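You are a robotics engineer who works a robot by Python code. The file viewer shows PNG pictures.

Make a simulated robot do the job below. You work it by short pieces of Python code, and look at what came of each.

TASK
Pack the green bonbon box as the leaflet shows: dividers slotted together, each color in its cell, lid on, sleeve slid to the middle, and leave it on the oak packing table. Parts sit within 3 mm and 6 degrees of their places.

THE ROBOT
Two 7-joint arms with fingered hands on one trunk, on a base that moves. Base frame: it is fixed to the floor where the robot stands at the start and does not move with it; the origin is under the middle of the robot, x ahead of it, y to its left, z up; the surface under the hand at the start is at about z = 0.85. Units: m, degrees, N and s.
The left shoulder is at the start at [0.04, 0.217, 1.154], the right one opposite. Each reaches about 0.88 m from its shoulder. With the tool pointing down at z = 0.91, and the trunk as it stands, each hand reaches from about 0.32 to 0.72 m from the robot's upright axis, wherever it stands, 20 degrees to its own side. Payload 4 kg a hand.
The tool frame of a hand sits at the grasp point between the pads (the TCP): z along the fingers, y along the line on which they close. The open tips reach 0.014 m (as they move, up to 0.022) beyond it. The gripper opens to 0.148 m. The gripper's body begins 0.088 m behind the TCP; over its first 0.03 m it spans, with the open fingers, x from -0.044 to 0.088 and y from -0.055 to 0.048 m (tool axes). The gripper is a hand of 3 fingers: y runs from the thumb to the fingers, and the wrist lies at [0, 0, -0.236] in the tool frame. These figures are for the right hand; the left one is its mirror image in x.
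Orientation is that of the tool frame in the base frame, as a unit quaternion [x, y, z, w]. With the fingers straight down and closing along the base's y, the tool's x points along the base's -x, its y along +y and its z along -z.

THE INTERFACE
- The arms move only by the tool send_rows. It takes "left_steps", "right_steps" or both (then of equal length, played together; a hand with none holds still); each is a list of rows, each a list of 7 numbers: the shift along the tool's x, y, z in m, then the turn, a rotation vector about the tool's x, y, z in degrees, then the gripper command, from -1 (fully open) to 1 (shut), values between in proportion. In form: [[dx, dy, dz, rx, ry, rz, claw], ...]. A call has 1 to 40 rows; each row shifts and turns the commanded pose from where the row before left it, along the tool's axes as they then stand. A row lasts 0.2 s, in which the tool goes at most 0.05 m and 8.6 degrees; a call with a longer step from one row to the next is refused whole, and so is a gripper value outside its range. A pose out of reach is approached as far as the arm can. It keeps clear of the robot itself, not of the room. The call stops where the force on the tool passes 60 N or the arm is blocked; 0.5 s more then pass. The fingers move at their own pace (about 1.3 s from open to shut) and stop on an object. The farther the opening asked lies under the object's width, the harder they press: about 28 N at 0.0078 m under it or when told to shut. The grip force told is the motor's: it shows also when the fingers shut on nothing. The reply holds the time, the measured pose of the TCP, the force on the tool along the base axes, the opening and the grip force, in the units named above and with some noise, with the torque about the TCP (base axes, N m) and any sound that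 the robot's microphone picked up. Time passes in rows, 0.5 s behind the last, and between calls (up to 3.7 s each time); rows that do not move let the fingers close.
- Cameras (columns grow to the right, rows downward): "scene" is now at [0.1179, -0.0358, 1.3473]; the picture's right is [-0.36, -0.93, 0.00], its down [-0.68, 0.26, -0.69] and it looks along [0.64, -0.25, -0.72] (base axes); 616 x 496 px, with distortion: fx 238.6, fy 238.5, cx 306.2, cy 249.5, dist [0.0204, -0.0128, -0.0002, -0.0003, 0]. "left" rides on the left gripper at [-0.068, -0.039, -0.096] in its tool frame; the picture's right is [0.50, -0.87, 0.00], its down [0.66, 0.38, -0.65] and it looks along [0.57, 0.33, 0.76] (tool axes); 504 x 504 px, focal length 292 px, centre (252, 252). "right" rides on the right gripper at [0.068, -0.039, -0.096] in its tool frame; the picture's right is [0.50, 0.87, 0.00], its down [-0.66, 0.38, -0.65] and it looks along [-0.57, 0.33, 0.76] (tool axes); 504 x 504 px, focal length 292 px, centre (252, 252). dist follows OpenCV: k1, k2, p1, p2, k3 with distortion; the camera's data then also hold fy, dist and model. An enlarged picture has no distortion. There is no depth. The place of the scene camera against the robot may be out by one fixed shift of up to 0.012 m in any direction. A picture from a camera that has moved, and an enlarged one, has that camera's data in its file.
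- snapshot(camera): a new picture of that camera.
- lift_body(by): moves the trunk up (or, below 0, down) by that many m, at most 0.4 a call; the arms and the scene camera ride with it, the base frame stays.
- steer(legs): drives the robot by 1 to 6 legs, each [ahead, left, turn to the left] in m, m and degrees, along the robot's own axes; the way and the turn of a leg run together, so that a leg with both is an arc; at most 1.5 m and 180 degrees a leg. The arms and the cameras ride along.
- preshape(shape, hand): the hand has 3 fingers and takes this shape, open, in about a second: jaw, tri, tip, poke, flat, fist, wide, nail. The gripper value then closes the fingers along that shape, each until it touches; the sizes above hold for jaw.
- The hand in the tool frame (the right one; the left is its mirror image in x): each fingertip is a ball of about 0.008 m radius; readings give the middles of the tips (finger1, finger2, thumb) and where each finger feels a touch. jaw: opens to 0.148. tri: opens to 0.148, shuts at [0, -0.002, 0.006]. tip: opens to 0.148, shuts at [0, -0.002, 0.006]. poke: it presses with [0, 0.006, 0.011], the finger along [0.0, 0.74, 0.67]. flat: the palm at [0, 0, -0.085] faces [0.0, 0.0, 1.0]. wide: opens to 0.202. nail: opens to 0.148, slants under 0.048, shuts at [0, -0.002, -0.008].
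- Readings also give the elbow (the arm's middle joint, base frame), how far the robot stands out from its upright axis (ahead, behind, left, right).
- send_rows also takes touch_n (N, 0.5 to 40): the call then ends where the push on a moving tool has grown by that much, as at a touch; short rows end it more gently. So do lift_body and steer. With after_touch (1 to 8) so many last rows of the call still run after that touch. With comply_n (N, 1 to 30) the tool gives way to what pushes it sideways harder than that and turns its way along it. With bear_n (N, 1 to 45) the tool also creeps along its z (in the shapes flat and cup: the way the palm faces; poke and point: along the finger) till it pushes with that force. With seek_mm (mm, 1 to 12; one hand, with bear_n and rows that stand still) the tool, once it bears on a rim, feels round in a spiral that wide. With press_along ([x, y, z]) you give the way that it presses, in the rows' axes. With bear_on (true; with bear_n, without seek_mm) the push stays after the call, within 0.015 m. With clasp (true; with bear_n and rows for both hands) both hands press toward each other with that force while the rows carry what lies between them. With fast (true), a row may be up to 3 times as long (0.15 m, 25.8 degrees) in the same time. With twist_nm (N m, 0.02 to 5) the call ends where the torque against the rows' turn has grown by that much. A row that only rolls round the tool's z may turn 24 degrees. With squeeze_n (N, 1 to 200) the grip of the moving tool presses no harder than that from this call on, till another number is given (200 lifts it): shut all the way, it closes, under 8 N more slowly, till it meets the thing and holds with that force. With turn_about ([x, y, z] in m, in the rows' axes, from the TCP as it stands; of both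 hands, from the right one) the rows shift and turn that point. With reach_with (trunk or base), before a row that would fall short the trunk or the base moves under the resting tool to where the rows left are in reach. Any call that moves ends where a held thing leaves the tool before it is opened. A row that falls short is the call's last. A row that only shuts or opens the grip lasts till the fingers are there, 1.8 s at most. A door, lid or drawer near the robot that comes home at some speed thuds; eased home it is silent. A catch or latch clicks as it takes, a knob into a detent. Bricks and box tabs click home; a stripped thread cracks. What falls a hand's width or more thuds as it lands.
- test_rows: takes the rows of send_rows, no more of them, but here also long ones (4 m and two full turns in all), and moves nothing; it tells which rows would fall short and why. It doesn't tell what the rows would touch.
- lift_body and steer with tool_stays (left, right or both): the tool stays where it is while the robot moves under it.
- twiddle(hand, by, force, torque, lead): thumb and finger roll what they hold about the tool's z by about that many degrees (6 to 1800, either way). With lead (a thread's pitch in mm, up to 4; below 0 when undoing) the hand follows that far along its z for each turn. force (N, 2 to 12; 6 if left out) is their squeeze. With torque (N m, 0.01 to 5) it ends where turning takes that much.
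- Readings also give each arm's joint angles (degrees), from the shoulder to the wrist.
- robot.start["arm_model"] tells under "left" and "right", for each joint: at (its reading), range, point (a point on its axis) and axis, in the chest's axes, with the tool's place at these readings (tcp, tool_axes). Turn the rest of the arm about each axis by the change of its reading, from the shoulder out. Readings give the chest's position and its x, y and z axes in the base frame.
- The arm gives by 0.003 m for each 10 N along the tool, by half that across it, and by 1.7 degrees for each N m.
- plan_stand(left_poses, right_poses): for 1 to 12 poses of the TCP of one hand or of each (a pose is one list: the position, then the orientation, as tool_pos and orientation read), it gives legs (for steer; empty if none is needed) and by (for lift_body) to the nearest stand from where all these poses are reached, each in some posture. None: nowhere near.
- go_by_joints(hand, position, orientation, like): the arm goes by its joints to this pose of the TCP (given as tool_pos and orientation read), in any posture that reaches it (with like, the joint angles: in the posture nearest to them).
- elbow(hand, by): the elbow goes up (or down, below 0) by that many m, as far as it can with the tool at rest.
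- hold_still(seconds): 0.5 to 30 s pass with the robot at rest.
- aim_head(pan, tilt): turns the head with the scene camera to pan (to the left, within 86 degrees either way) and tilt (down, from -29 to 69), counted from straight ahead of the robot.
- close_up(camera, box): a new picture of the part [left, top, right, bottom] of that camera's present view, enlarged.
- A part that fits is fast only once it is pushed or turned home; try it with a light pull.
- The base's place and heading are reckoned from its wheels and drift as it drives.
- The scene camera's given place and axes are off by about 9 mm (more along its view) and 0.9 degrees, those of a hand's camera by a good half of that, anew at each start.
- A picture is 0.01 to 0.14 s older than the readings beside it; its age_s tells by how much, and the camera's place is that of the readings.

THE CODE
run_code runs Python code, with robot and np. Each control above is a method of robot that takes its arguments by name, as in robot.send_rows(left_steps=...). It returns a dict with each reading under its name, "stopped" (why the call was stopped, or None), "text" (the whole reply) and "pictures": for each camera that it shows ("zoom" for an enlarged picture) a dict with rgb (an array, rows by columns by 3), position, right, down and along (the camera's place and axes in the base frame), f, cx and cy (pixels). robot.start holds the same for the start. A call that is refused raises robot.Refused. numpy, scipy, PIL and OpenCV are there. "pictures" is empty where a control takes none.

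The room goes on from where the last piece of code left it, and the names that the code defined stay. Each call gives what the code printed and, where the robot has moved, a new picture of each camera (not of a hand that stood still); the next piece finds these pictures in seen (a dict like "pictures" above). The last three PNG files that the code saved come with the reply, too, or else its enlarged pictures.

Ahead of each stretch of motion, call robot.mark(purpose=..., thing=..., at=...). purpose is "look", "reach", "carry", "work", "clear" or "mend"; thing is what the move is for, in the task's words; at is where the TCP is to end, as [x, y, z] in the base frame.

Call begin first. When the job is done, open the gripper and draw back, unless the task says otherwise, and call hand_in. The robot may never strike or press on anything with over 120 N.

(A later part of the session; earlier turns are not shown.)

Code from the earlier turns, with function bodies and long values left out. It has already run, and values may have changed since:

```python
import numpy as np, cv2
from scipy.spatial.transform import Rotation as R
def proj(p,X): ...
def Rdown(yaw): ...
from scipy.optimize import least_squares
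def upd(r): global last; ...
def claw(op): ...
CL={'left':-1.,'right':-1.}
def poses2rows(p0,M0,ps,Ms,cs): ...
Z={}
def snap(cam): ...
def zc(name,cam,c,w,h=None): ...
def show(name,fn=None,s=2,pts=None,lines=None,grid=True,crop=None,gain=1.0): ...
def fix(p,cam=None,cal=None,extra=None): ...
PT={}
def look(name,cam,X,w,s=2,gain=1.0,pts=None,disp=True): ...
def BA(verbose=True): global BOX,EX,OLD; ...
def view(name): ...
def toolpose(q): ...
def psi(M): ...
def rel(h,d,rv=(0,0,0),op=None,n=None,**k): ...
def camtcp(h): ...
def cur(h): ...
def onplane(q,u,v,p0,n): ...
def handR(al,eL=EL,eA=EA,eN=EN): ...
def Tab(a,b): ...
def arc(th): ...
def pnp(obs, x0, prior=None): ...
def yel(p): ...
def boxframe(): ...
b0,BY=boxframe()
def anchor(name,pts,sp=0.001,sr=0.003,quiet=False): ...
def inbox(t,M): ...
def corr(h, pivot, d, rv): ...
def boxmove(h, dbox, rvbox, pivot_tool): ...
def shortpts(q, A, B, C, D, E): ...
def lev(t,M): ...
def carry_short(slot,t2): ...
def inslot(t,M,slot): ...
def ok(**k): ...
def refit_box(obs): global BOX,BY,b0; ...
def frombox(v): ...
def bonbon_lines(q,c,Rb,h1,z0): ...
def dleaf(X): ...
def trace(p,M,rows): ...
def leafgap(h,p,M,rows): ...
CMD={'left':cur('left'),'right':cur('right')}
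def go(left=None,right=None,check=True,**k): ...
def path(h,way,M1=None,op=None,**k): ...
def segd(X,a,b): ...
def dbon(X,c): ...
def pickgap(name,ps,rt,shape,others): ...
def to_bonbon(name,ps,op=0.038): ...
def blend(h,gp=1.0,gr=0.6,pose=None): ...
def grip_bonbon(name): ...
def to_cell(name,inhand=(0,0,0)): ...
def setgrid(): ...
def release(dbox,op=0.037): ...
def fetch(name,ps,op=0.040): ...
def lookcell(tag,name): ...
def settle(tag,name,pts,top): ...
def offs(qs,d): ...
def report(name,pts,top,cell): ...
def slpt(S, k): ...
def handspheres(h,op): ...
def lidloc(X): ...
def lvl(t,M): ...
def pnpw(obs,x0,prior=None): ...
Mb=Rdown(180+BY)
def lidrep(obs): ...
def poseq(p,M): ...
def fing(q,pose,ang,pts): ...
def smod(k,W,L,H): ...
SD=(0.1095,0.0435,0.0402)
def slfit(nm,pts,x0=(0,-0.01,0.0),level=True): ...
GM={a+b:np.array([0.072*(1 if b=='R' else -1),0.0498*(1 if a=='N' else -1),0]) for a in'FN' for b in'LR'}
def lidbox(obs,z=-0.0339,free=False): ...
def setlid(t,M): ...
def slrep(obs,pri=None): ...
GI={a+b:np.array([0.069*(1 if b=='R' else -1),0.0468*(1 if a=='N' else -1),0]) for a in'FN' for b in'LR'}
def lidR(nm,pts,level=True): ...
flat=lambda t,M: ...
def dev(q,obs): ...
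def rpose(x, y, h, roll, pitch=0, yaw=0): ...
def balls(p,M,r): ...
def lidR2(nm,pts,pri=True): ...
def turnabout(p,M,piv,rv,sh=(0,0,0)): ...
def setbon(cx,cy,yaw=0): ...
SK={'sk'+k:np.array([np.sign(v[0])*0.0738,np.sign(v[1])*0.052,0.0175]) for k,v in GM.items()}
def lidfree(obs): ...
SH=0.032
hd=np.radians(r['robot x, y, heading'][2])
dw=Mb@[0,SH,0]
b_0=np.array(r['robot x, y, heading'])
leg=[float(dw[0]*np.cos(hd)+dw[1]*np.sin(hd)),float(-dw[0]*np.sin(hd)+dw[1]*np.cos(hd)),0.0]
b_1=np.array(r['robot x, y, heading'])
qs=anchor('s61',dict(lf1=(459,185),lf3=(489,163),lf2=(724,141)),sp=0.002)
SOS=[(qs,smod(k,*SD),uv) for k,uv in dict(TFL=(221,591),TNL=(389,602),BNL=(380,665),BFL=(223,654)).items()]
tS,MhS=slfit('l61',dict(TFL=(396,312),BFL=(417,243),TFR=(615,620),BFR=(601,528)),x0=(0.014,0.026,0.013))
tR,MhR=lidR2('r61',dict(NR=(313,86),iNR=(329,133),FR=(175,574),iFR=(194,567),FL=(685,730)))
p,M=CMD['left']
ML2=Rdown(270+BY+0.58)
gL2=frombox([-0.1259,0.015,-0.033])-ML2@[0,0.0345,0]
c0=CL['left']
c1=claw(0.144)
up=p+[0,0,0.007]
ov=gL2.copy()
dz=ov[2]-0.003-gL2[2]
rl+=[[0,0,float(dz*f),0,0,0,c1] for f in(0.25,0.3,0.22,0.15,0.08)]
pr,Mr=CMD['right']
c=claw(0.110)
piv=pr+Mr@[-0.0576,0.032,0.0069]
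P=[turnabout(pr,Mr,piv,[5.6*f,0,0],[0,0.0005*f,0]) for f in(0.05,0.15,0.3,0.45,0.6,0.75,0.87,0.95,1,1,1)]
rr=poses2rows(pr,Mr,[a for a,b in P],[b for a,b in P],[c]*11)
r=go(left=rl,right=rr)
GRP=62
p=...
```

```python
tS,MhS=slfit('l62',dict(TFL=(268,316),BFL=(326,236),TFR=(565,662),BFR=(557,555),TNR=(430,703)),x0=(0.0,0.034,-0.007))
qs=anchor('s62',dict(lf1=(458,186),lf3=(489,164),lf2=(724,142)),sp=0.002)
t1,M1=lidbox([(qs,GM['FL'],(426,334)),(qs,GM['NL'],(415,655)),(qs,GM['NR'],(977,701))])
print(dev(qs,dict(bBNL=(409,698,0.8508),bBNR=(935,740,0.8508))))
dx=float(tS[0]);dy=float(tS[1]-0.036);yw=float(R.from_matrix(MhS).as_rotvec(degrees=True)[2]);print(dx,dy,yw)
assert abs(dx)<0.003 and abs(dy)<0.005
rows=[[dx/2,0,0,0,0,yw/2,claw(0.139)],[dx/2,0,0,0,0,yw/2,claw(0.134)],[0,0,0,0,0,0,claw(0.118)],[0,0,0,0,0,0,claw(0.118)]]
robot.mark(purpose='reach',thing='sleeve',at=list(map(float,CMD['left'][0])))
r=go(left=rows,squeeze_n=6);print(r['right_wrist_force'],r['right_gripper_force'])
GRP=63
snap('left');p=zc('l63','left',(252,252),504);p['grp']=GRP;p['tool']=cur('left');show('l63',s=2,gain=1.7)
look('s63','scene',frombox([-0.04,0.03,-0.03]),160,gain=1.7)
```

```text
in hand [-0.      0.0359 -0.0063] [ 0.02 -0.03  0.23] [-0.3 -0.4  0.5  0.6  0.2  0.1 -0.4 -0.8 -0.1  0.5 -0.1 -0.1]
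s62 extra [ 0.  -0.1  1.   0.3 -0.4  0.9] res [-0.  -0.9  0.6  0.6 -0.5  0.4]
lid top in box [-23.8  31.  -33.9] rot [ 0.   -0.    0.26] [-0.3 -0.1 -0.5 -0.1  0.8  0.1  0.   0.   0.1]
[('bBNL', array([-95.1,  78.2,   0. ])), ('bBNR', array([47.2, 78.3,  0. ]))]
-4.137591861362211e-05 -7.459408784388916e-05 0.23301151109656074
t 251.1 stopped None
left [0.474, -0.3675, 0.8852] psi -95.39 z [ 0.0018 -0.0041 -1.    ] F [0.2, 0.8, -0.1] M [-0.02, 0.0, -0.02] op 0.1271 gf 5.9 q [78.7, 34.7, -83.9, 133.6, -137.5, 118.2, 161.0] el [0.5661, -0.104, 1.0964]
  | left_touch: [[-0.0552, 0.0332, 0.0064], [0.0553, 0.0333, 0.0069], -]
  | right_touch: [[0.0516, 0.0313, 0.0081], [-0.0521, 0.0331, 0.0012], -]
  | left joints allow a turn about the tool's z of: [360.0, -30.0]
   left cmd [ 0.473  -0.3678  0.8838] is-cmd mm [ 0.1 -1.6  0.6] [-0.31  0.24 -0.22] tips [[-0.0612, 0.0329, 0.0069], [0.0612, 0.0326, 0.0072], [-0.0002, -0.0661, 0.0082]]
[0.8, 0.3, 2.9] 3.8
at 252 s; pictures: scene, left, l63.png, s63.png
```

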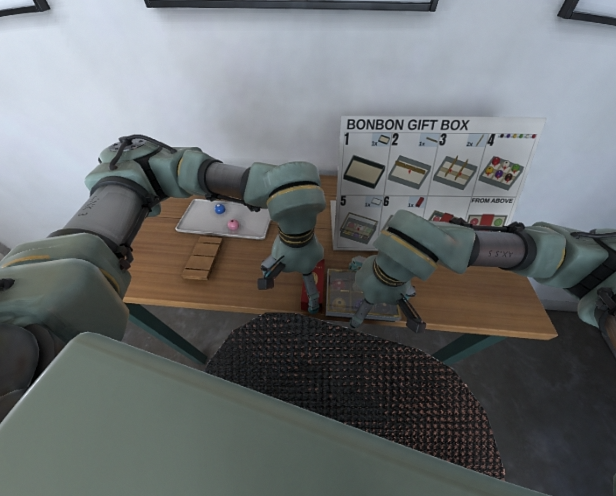

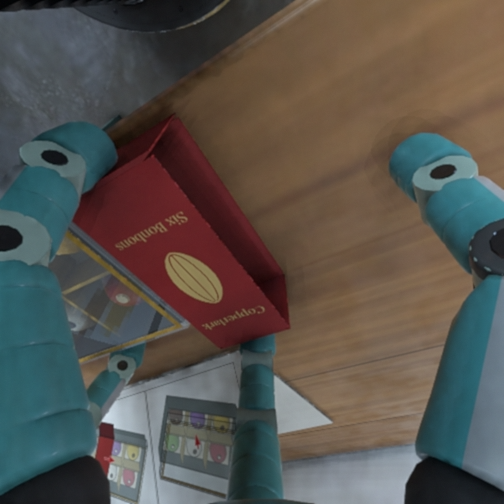

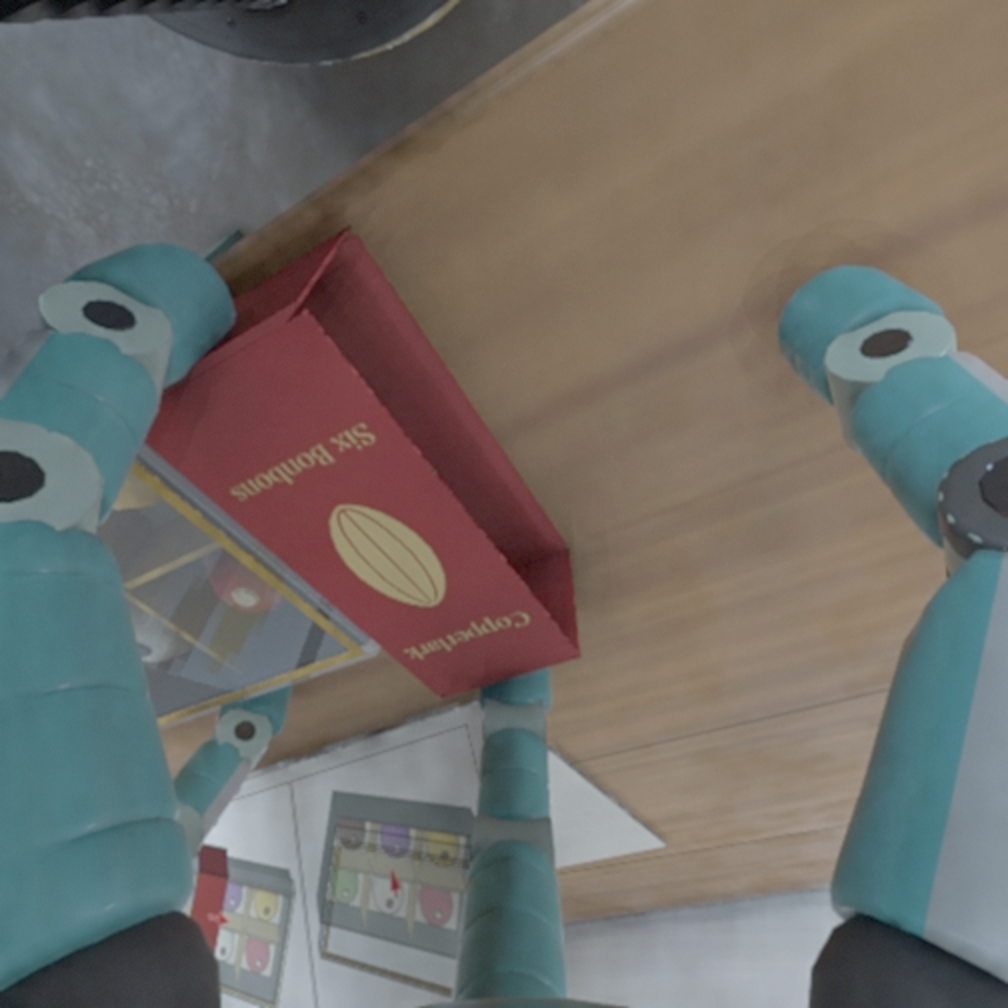

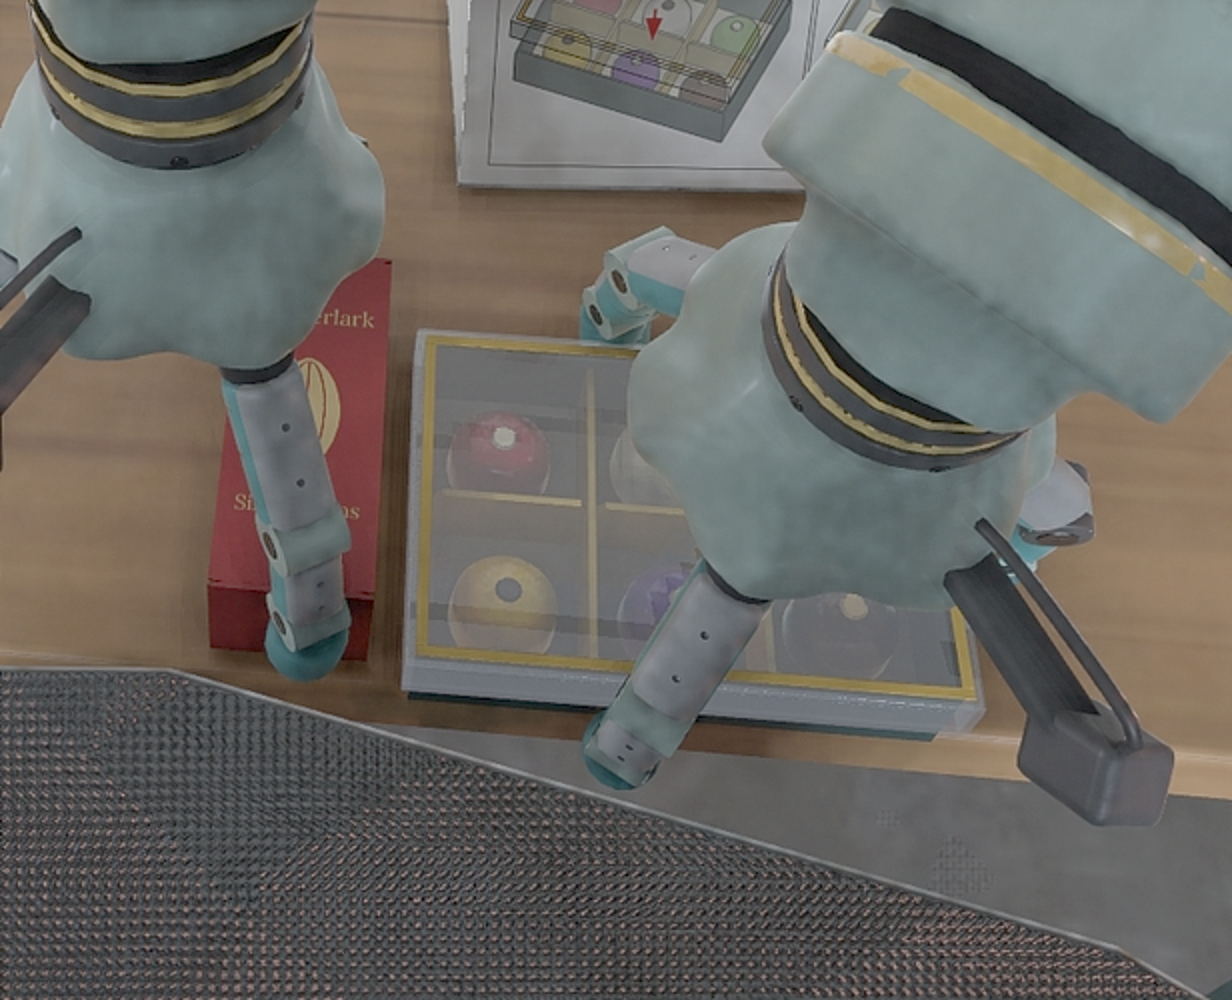

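```python
tS,MhS=slfit('l63',dict(TFL=(299,308),BFL=(348,228),TFR=(580,655),BFR=(569,547),TNR=(443,697)),x0=(0.0,0.034,-0.007),level=False)
qs=anchor('s63',dict(lf1=(458,186),lf3=(489,164),lf2=(724,142)),sp=0.002,quiet=True)
setlid(t1,M1);setbon(-0.024,0.0296,0.05)
ql=anchor('l63',dict(gFL=(366,651),Bred=(244,596),leafBL=(510,688)),sp=0.0015,sr=0.004) if False else anchor('l63',dict(gFL=(366,651),Bred=(244,596)),sp=0.0015,sr=0.003)
SOS=[(qs,smod(k,*SD),uv) for k,uv in dict(TFL=(208,586),TNL=(376,597),BNL=(367,659),BFL=(210,648),TNR=(391,260)).items()]
SOL=[(ql,smod(k,*SD),uv) for k,uv in dict(TFL=(299,308),BFL=(348,228),TFR=(580,655),BFR=(569,547),TNR=(443,697)).items()]
slrep(SOS,flat);slrep(SOL);tW,MW=slrep(SOS+SOL)
qs=anchor('s62',dict(lf1=(458,186),lf3=(489,164),lf2=(724,142)),sp=0.002,quiet=True)
SOS2=[(qs,smod(k,*SD),uv) for k,uv in dict(TFL=(221,591),TNL=(389,602),BNL=(380,665),BFL=(223,654),TNR=(403,263)).items()]
ql2=anchor('l62',dict(Bred=(243,600)),sp=0.0015,sr=0.003)
SOL2=[(ql2,smod(k,*SD),uv) for k,uv in dict(TFL=(268,316),BFL=(326,236),TFR=(565,662),BFR=(557,555),TNR=(430,703)).items()]
slrep(SOS2,flat);slrep(SOL2);slrep(SOS2+SOL2)
```

```text
in hand [ 0.0012  0.0314 -0.0055] [-0.02 -1.02  0.94] [-0.2 -0.   0.3  0.   0.2  0.1 -0.5 -0.1  0.2 -0.1]
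l63 extra [ 1.   1.   0.7 -0.5  0.8 -0.7] res [-0.1 -0.3  0.3  0.4]
sleeve top in box [-128.7   13.6  -40.2] rot [-0.   -0.    0.15] [ 0.3 -0.6 -0.8  0.5 -0.   0.9  0.7  0.2 -0.1 -1.1 -0.   0.  -0.1]
sleeve top in box [-128.4   11.6  -39.4] rot [-0.75  0.34  0.31] [-0.2 -0.   0.3  0.   0.2  0.1 -0.5 -0.1  0.2 -0.1]
sleeve top in box [-128.3   12.1  -38.8] rot [-0.21 -0.25  0.27] [ 1.2 -2.4 -0.3 -1.1  0.1 -0.4  1.2 -1.4  0.7 -1.5 -1.  -2.4  1.  -1.3 -0.3 -0.2 -0.1 -0.3 -0.3 -1. ]
l62 extra [-0.   1.2 -0.2 -0.8 -0.1 -0.3] res [-0.   0.1]
sleeve top in box [-125.1   14.8  -40.2] rot [-0.   -0.    0.11] [ 0.4 -0.4 -0.5  0.6 -0.1  0.5  0.4 -0.2 -0.2 -0.6 -0.   0.  -0. ]
sleeve top in box [-125.1   13.4  -40.2] rot [ 0.06  0.08 -0.16] [-0.3 -0.1  0.5  0.2  0.2  0.2 -0.3 -0.9 -0.1  0.4]
sleeve top in box [-125.    13.9  -39.8] rot [ 0.26 -0.34 -0.02] [ 1.1 -1.5 -0.  -0.5 -0.1 -1.   0.7 -1.7 -0.2 -1.7 -0.8 -1.8  0.9 -1.1 -0.6 -0.2 -0.5 -1.3 -0.9 -0.5]
at 252 s; pictures: none, as the robot has not moved
```

```python
p,M=CMD['left'];cl=CL['left']
d=Mb@[0.002,0.0173,0.0010]
fs=(0.0,0.1,0.3,0.55,0.78,0.93,1.0)
rl=poses2rows(p,M,[p+d*f for f in fs],[M]*7,[cl]*7)
pr,Mr=CMD['right'];c=CL['right']
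pv=frombox([0.0467,0.03,0])
P=[turnabout(pr,Mr,pv,[0,-1.35*f,0],[0,0,-0.0010*f]) for f in(0,0,0.1,0.35,0.65,0.9,1.0)]
rr=poses2rows(pr,Mr,[a for a,b in P],[b for a,b in P],[c]*7)
robot.mark(purpose='carry',thing='sleeve and box',at=list(map(float,p+d)))
r=go(left=rl,right=rr,squeeze_n=8)
GRP=64
for h in('left','right'):
    snap(h);p=zc(h[0]+'64',h,(252,252),504);p['grp']=GRP;p['tool']=cur(h);show(h[0]+'64',s=2,gain=1.7)
look('s64','scene',frombox([-0.04,0.03,-0.03]),160,gain=1.7)
```

```text
t 253.5 stopped None
left [0.4558, -0.369, 0.8845] psi -95.28 z [ 0.0074 -0.0124 -0.9999] F [0.8, -0.1, 4.3] M [-0.14, 0.03, 0.05] op 0.1249 gf 8.0 q [77.9, 33.3, -83.7, 136.8, -138.7, 119.5, 164.8] el [0.5681, -0.1147, 1.0931]
right [0.4425, -0.5221, 0.8696] psi 84.14 z [ 0.1877  0.0041 -0.9822] F [-0.1, -0.9, -1.1] M [-0.02, 0.0, -0.01] op 0.1145 gf 8.0 q [75.0, 21.0, -85.5, 131.4, -154.5, 121.8, 143.1] el [0.3652, -0.7981, 1.0681]
  | left_touch: [[-0.0543, 0.0308, 0.0085], [0.055, 0.0318, 0.0076], -]
  | right_touch: [[0.0511, 0.0298, 0.0057], [-0.0524, 0.0312, 0.0016], [-0.0005, -0.055, -0.0001]]
  | left joints allow a turn about the tool's z of: [360.0, -30.0]
  | right joints allow a turn about the tool's z of: [40.0, -360.0]
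   left cmd [ 0.4555 -0.368   0.8828] is-cmd mm [-0.3 -1.5  0.4] [-0.53  0.34 -0.14] tips [[-0.0605, 0.031, 0.0088], [0.0614, 0.0313, 0.0079], [-0.0002, -0.0631, 0.0083]]
   right cmd [ 0.4422 -0.5216  0.8696] is-cmd mm [ 0.2 -0.1 -0.6] [0.1  0.03 0.09] tips [[0.0551, 0.0298, 0.0071], [-0.0564, 0.0312, 0.0069], [-0.0001, -0.0622, 0.0067]]
at 255 s; pictures: scene, right, left, l64.png, r64.png, s64.png
```

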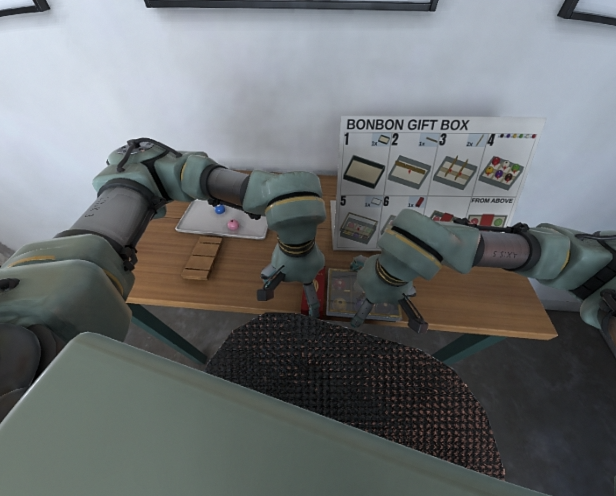

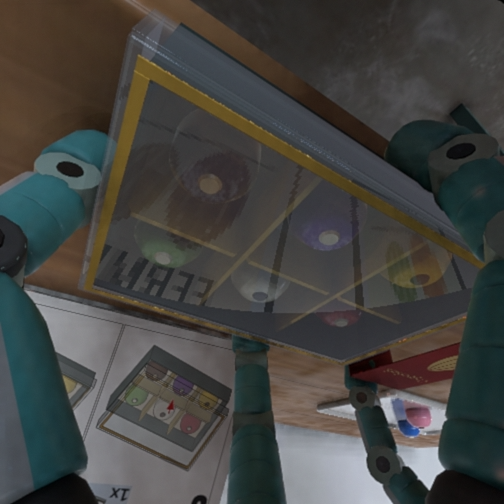

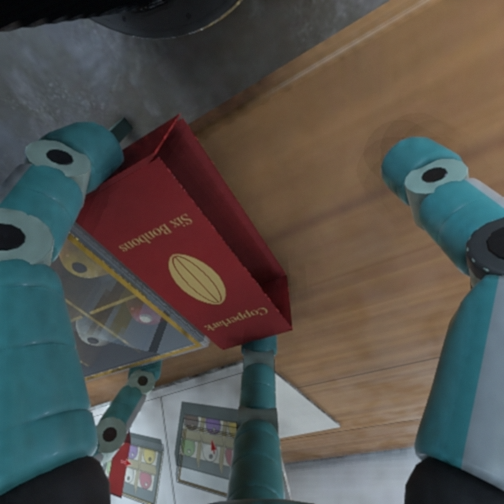

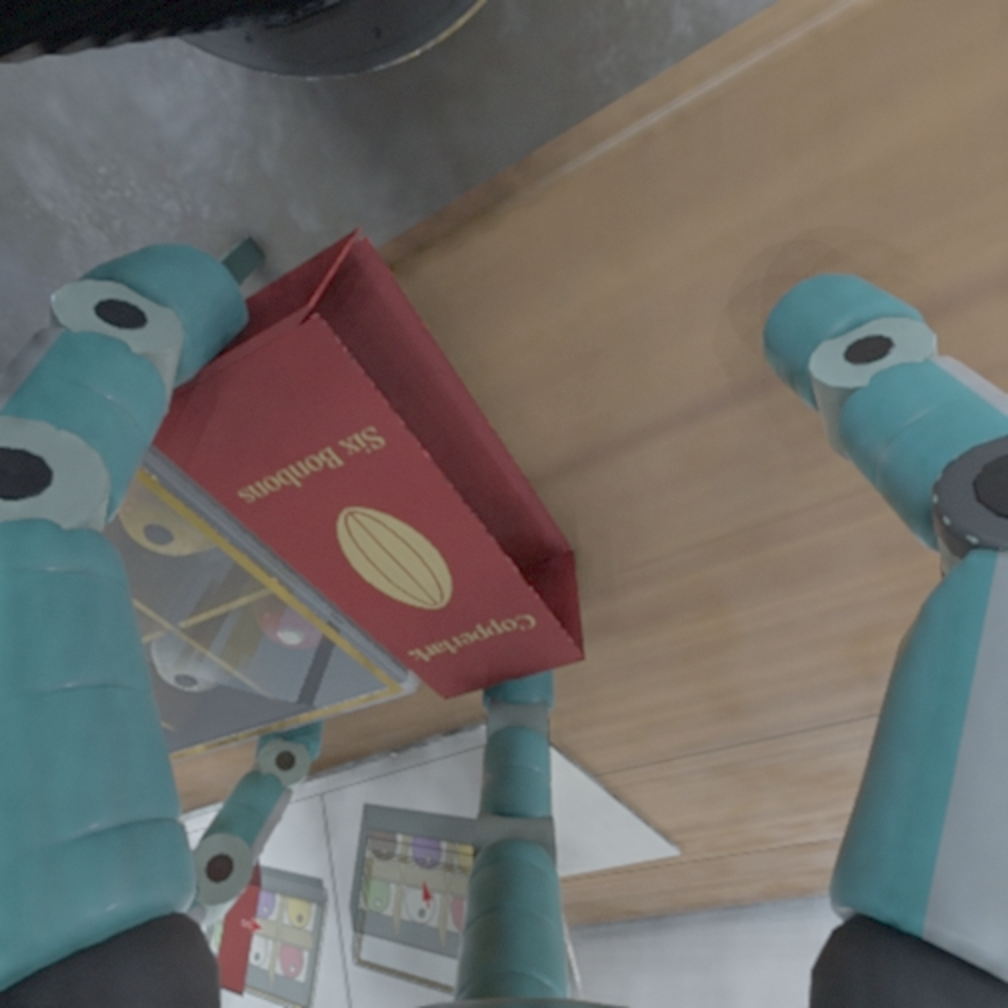

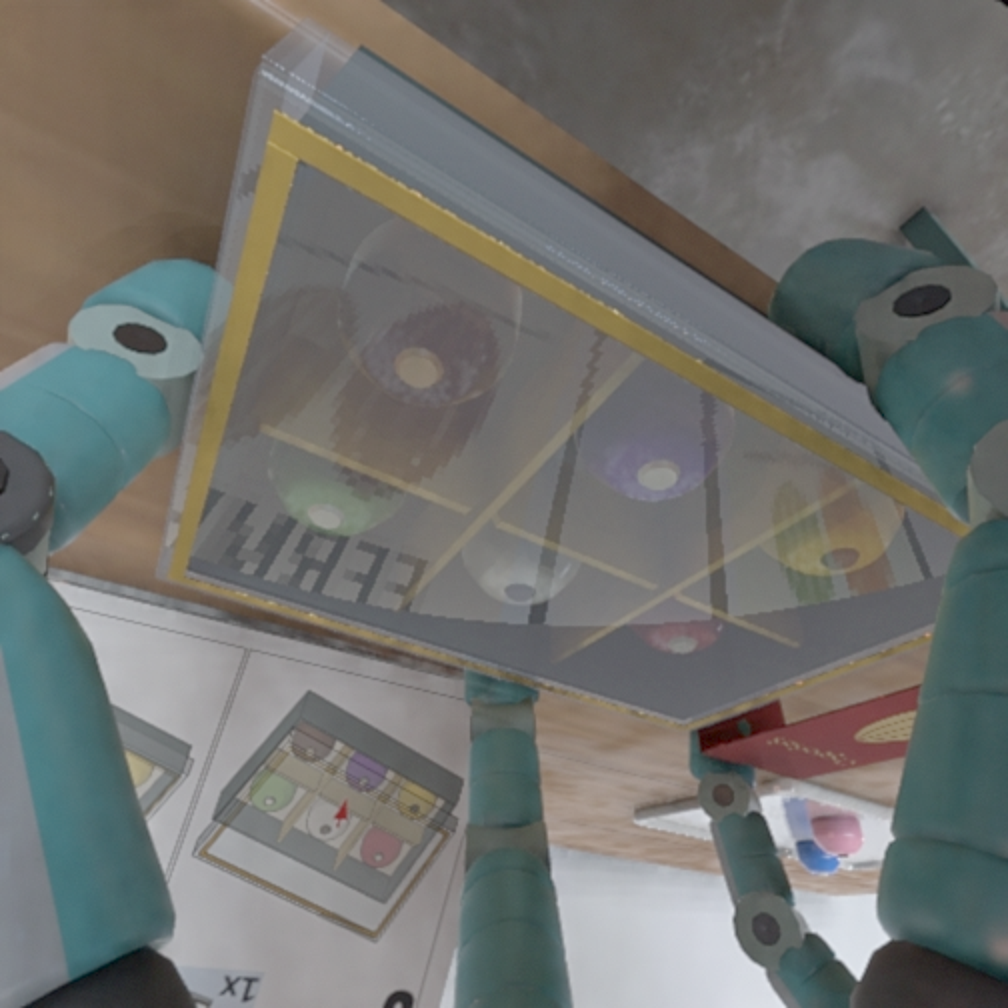

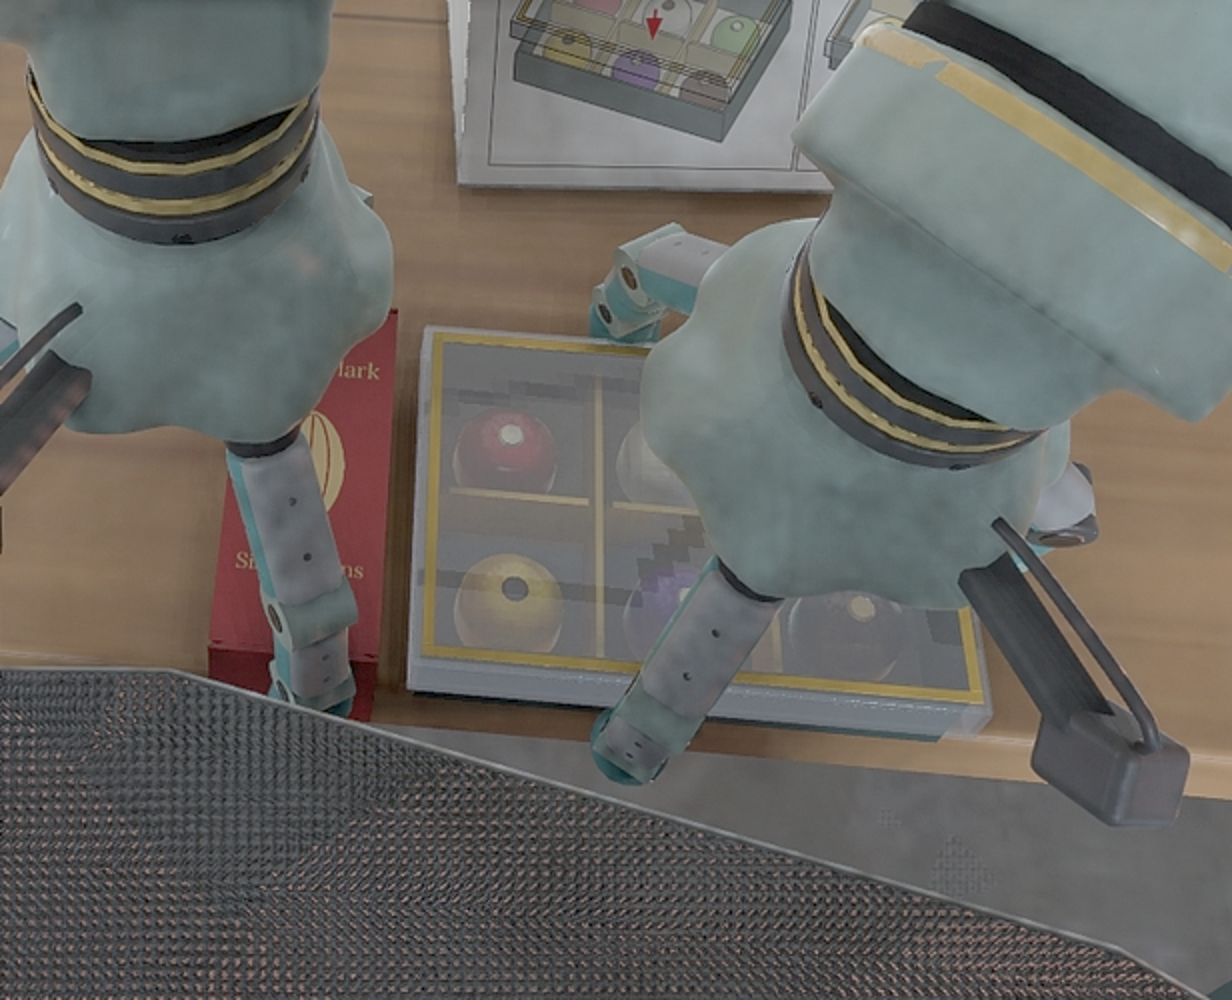

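```python
zc('l64a','left',(205,330),84);show('l64a',s=2,gain=2.4)
zc('r64a','right',(355,362),84);show('r64a',s=2,gain=2.6)
zc('s64a','scene',(326,297),70);show('s64a',s=2,gain=2.4)
```

```text
at 257 s; pictures: l64a.png, r64a.png, s64a.png
```

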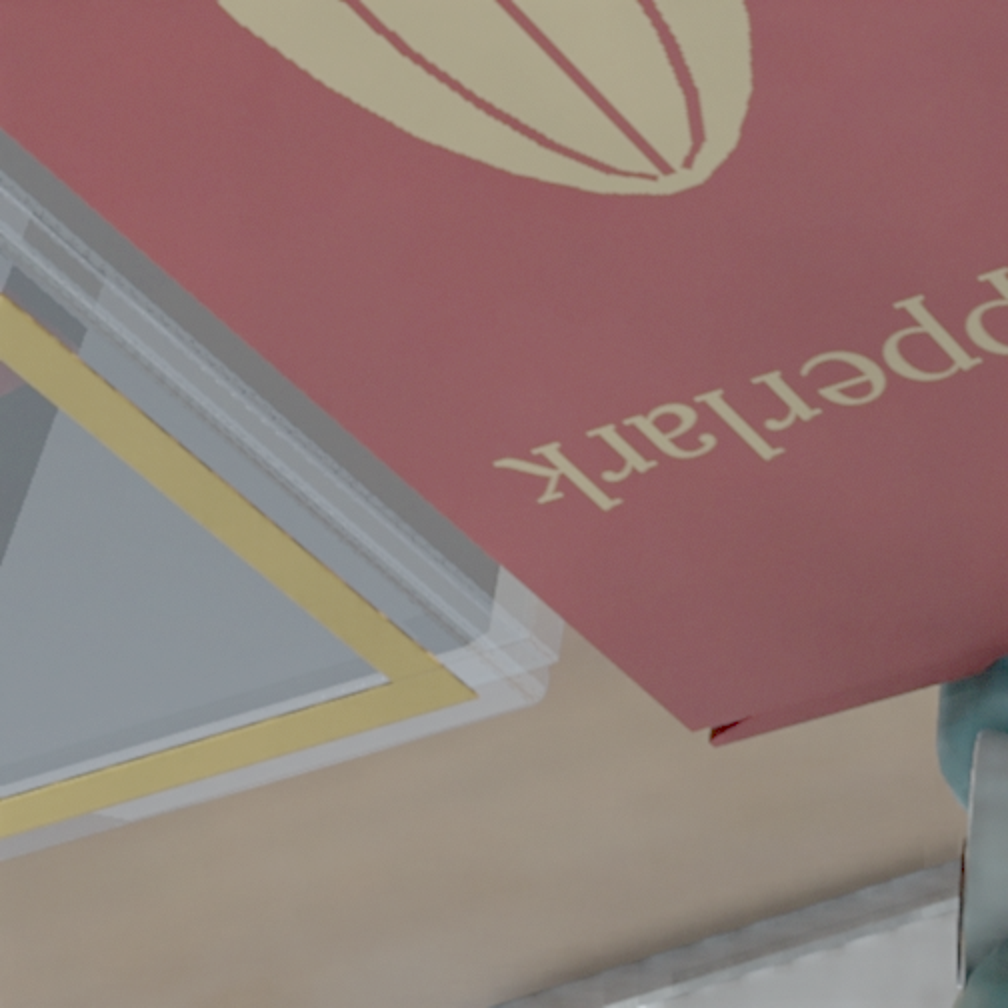

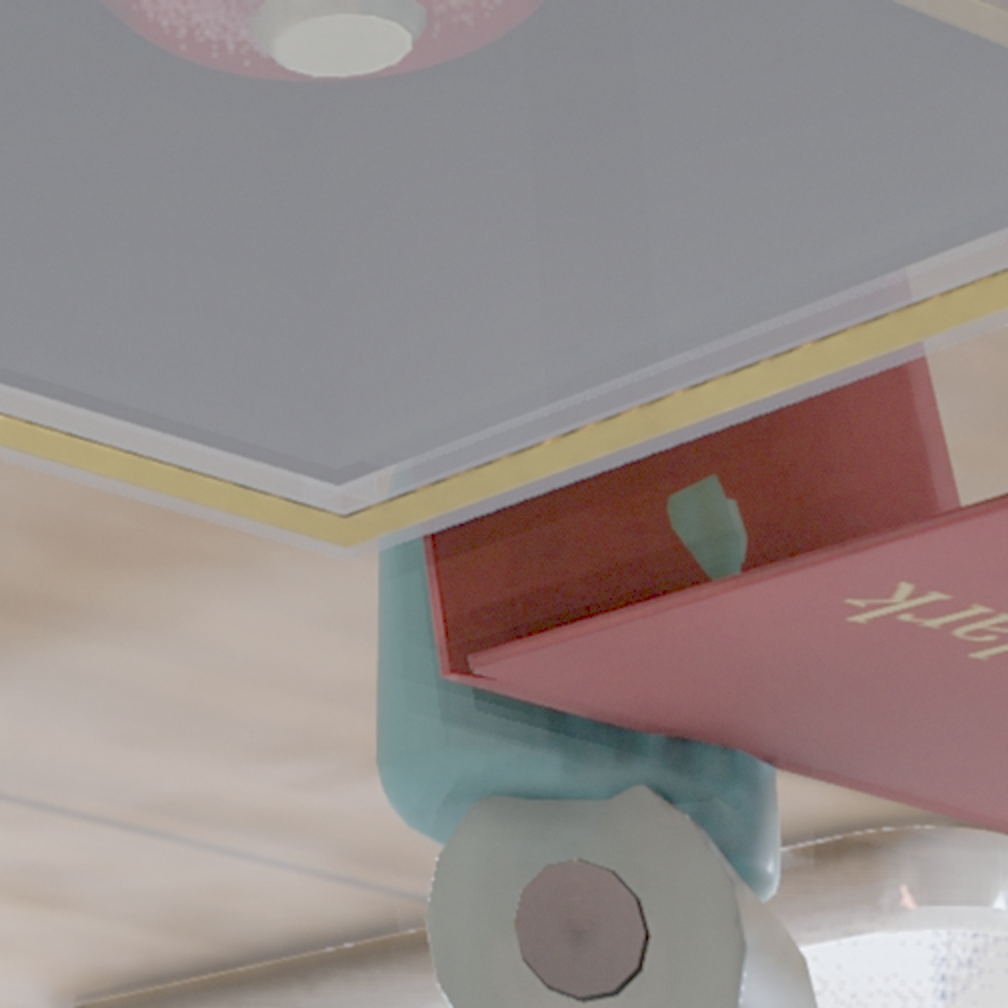

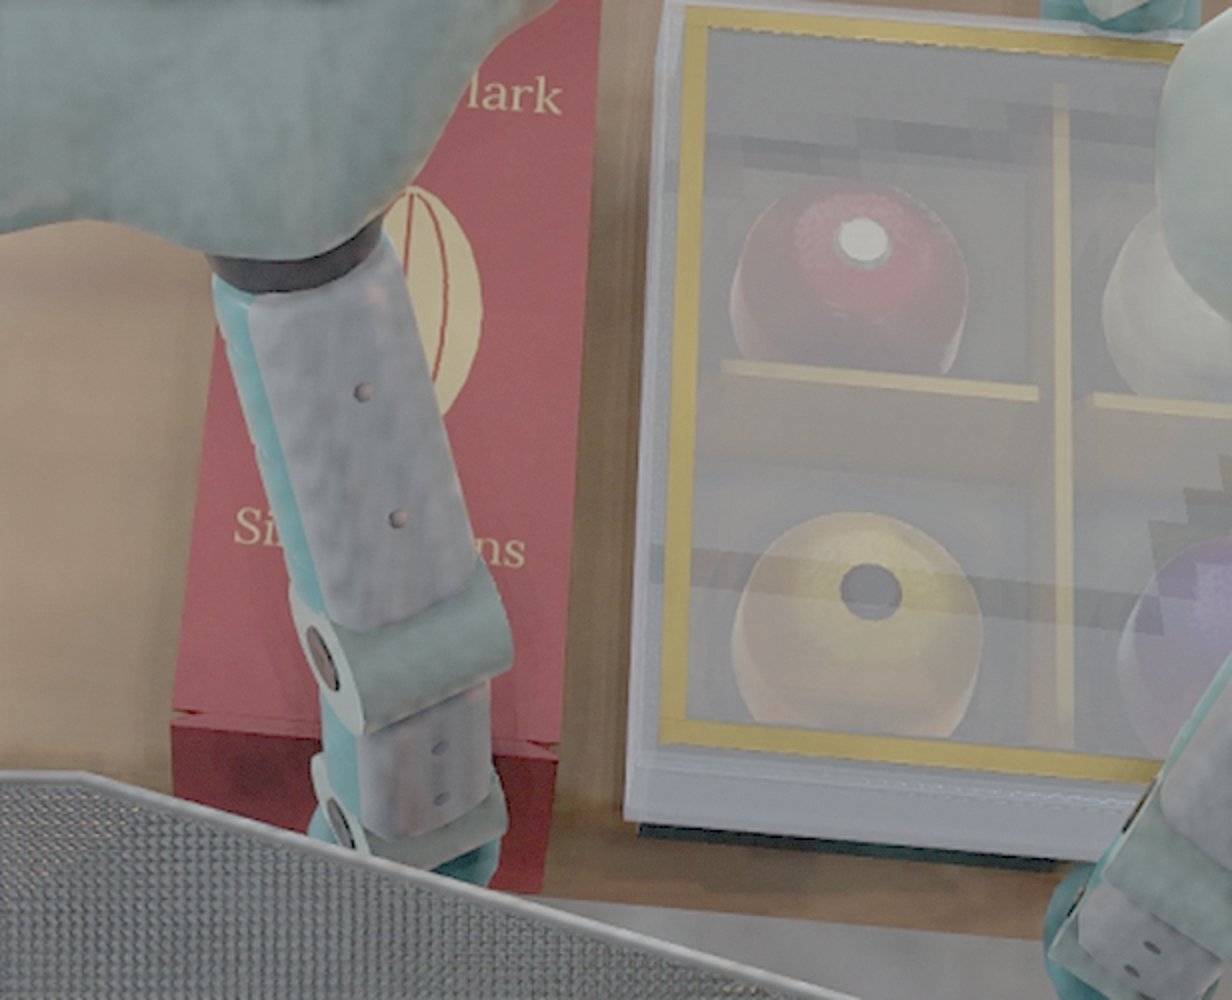

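```python
def joint(OBS,xl0=(-0.022,0.031,-0.036),xs0=(-0.127,0.03),flatlid=False,verbose=True):
    cams=sorted({Z[nm]['cam'] for nm,_,_,_ in OBS})
    def unpack(x):
        Ml=Mb@R.from_rotvec(x[3:6]).as_matrix();tl=frombox(x[:3])
        Ms=Mb@R.from_rotvec([0,0,x[8]]).as_matrix()@Mb.T@Rdown(270+BY);ts=frombox([x[6],x[7],-SD[2]])
        return tl,Ml,ts,Ms
    def f(x):
        tl,Ml,ts,Ms=unpack(x);r=[]
        for nm,kind,k,uv in OBS:
            i=cams.index(Z[nm]['cam']);q=fix(Z[nm],extra=x[9+6*i:15+6*i])
            X=PT[k] if kind=='P' else ts+Ms@smod(k,*SD) if kind=='S' else tl+Ml@(GI[k[1:]] if k[0]=='i' else SK[k] if k[:2]=='sk' else GM[k])
            sc=max(0.7,q['f']/292/2.5) if Z[nm]['cam']!='scene' else max(0.7,q['f']/238/6)
            r+=list((proj(q,X)[0]-np.array(uv)/2)/sc)
        for i,cm in enumerate(cams): r+=list(x[9+6*i:12+6*i]/0.002)+list(x[12+6*i:15+6*i]/(0.002 if cm=='scene' else 0.005))
        if flatlid: r+=list(x[3:5]/0.002)
        return np.array(r)
    s=least_squares(f,np.r_[xl0,0,0,0,xs0,0,np.zeros(6*len(cams))],x_scale=0.001)
    tl,Ml,ts,Ms=unpack(s.x)
    if verbose:
        print('lid',(s.x[:3]*1000).round(1),np.degrees(s.x[3:6]).round(2),'sleeve',(s.x[6:8]*1000).round(1),np.degrees(s.x[8]).round(2),'rms',s.fun[:2*len(OBS)].std().round(2),'max',np.abs(s.fun[:2*len(OBS)]).max().round(1))
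        A=Mb@R.from_rotvec([0,0,s.x[8]]).as_matrix();o=frombox([s.x[6],s.x[7],0])
        print('lid corners in sleeve frame',{k:(A.T@(tl+Ml@np.array([np.sign(v[0])*0.07385,np.sign(v[1])*0.052,0])-o)*1000).round(1).tolist() for k,v in GM.items()},'centre',(A.T@(tl-o)*1000).round(1))
    return s.x,tl,Ml,ts,Ms
def ob(nm,kind,d): return [(nm,kind,k,uv) for k,uv in d.items()]
O=ob('s64','P',dict(lf1=(458,186),lf3=(489,164),lf2=(724,142)))+ob('s64','L',dict(NR=(984,704)))+ob('s64','S',dict(TNR=(397,310)))
O+=ob('s64a','L',dict(FL=(686,6),NL=(659,741),skNL=(623,820)))+ob('s64a','S',dict(TFL=(171,726),TNL=(558,760)))
O+=ob('l64','S',dict(TFL=(310,312),BFL=(358,228),TFR=(585,658),BFR=(573,549)))+ob('l64a','S',dict(TNR=(713,745)))+ob('l64a','L',dict(FL=(477,697),iFL=(389,680)))
O+=ob('r64','L',dict(NR=(275,110),iNR=(299,162),FR=(170,582)))+ob('r64a','L',dict(FL=(343,548),iFL=(346,515)))+ob('r64a','S',dict(TNR=(443,677)))
x,tl,Ml,ts,Ms=joint(O);print((x[9:]*1000).round(1))
```

```text
lid [-21.6  33.1 -36.3] [ 0.81 -0.26  0.48] sleeve [-126.5   32. ] 0.7 rms 0.91 max 2.3
lid corners in sleeve frame {'FL': [30.8, -51.9, -37.4], 'FR': [178.5, -52.4, -36.7], 'NL': [31.2, 52.1, -35.9], 'NR': [178.9, 51.6, -35.3]} centre [104.9  -0.2 -36.3]
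[-1.5 -0.6 -1.9 -5.2  6.3 -0.5  0.5  0.  -2.  -0.5  0.9  3.2 -0.6 -0.6 -1.4 -0.4  0.1  1.1]
at 257 s; pictures: none, as the robot has not moved
```

```python
pr,Mr=CMD['right'];c=CL['right']
ax=np.array([np.cos(x[8]),np.sin(x[8]),0])
pv=frombox([-0.022,0.033,-0.025])
P=[turnabout(pr,Mr,pv,np.array([-0.55,0,0.15])*min(1,s_/0.006),-ax*s_+np.array([0,0.0001,0])) for s_ in(0.002,0.005,0.008,0.011,0.014,0.017,0.020,0.023,0.025)]
rr=poses2rows(pr,Mr,[a for a,b in P],[b for a,b in P],[c]*9)
robot.mark(purpose='work',thing='sleeve onto box',at=list(map(float,P[-1][0])))
r=go(right=rr,touch_n=4);print(r['left_wrist_force'])
GRP=65
for h in('left','right'):
    snap(h);p=zc(h[0]+'65',h,(252,252),504);p['grp']=GRP;p['tool']=cur(h);show(h[0]+'65',s=2,gain=1.9)
look('s65','scene',frombox([-0.04,0.03,-0.03]),160,gain=1.7)
```

```text
t 259.8 stopped None
right [0.4447, -0.497, 0.8699] psi 84.05 z [ 0.1879  0.0079 -0.9822] F [0.4, -0.6, -2.2] M [-0.01, 0.04, 0.0] op 0.1149 gf 7.5 q [75.0, 16.5, -85.7, 129.5, -155.1, 123.1, 145.0] el [0.378, -0.7733, 1.0636]
  | left_touch: [[-0.0538, 0.0315, 0.0084], [0.0551, 0.033, 0.0084], -]
  | right_touch: [[0.0502, 0.0308, 0.0062], [-0.0518, 0.0308, 0.0019], [-0.0001, -0.0559, 0.0003]]
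  | right joints allow a turn about the tool's z of: [30.0, -360.0]
   right cmd [ 0.4449 -0.4967  0.8696] is-cmd mm [-0.5  1.6  0.8] [-0.16 -0.34  0.04] tips [[0.0551, 0.0298, 0.0071], [-0.0564, 0.0312, 0.0069], [-0.0001, -0.0622, 0.0067]]
[0.4, -0.5, 3.9]
at 261 s; pictures: scene, right, l65.png, r65.png, s65.png
```

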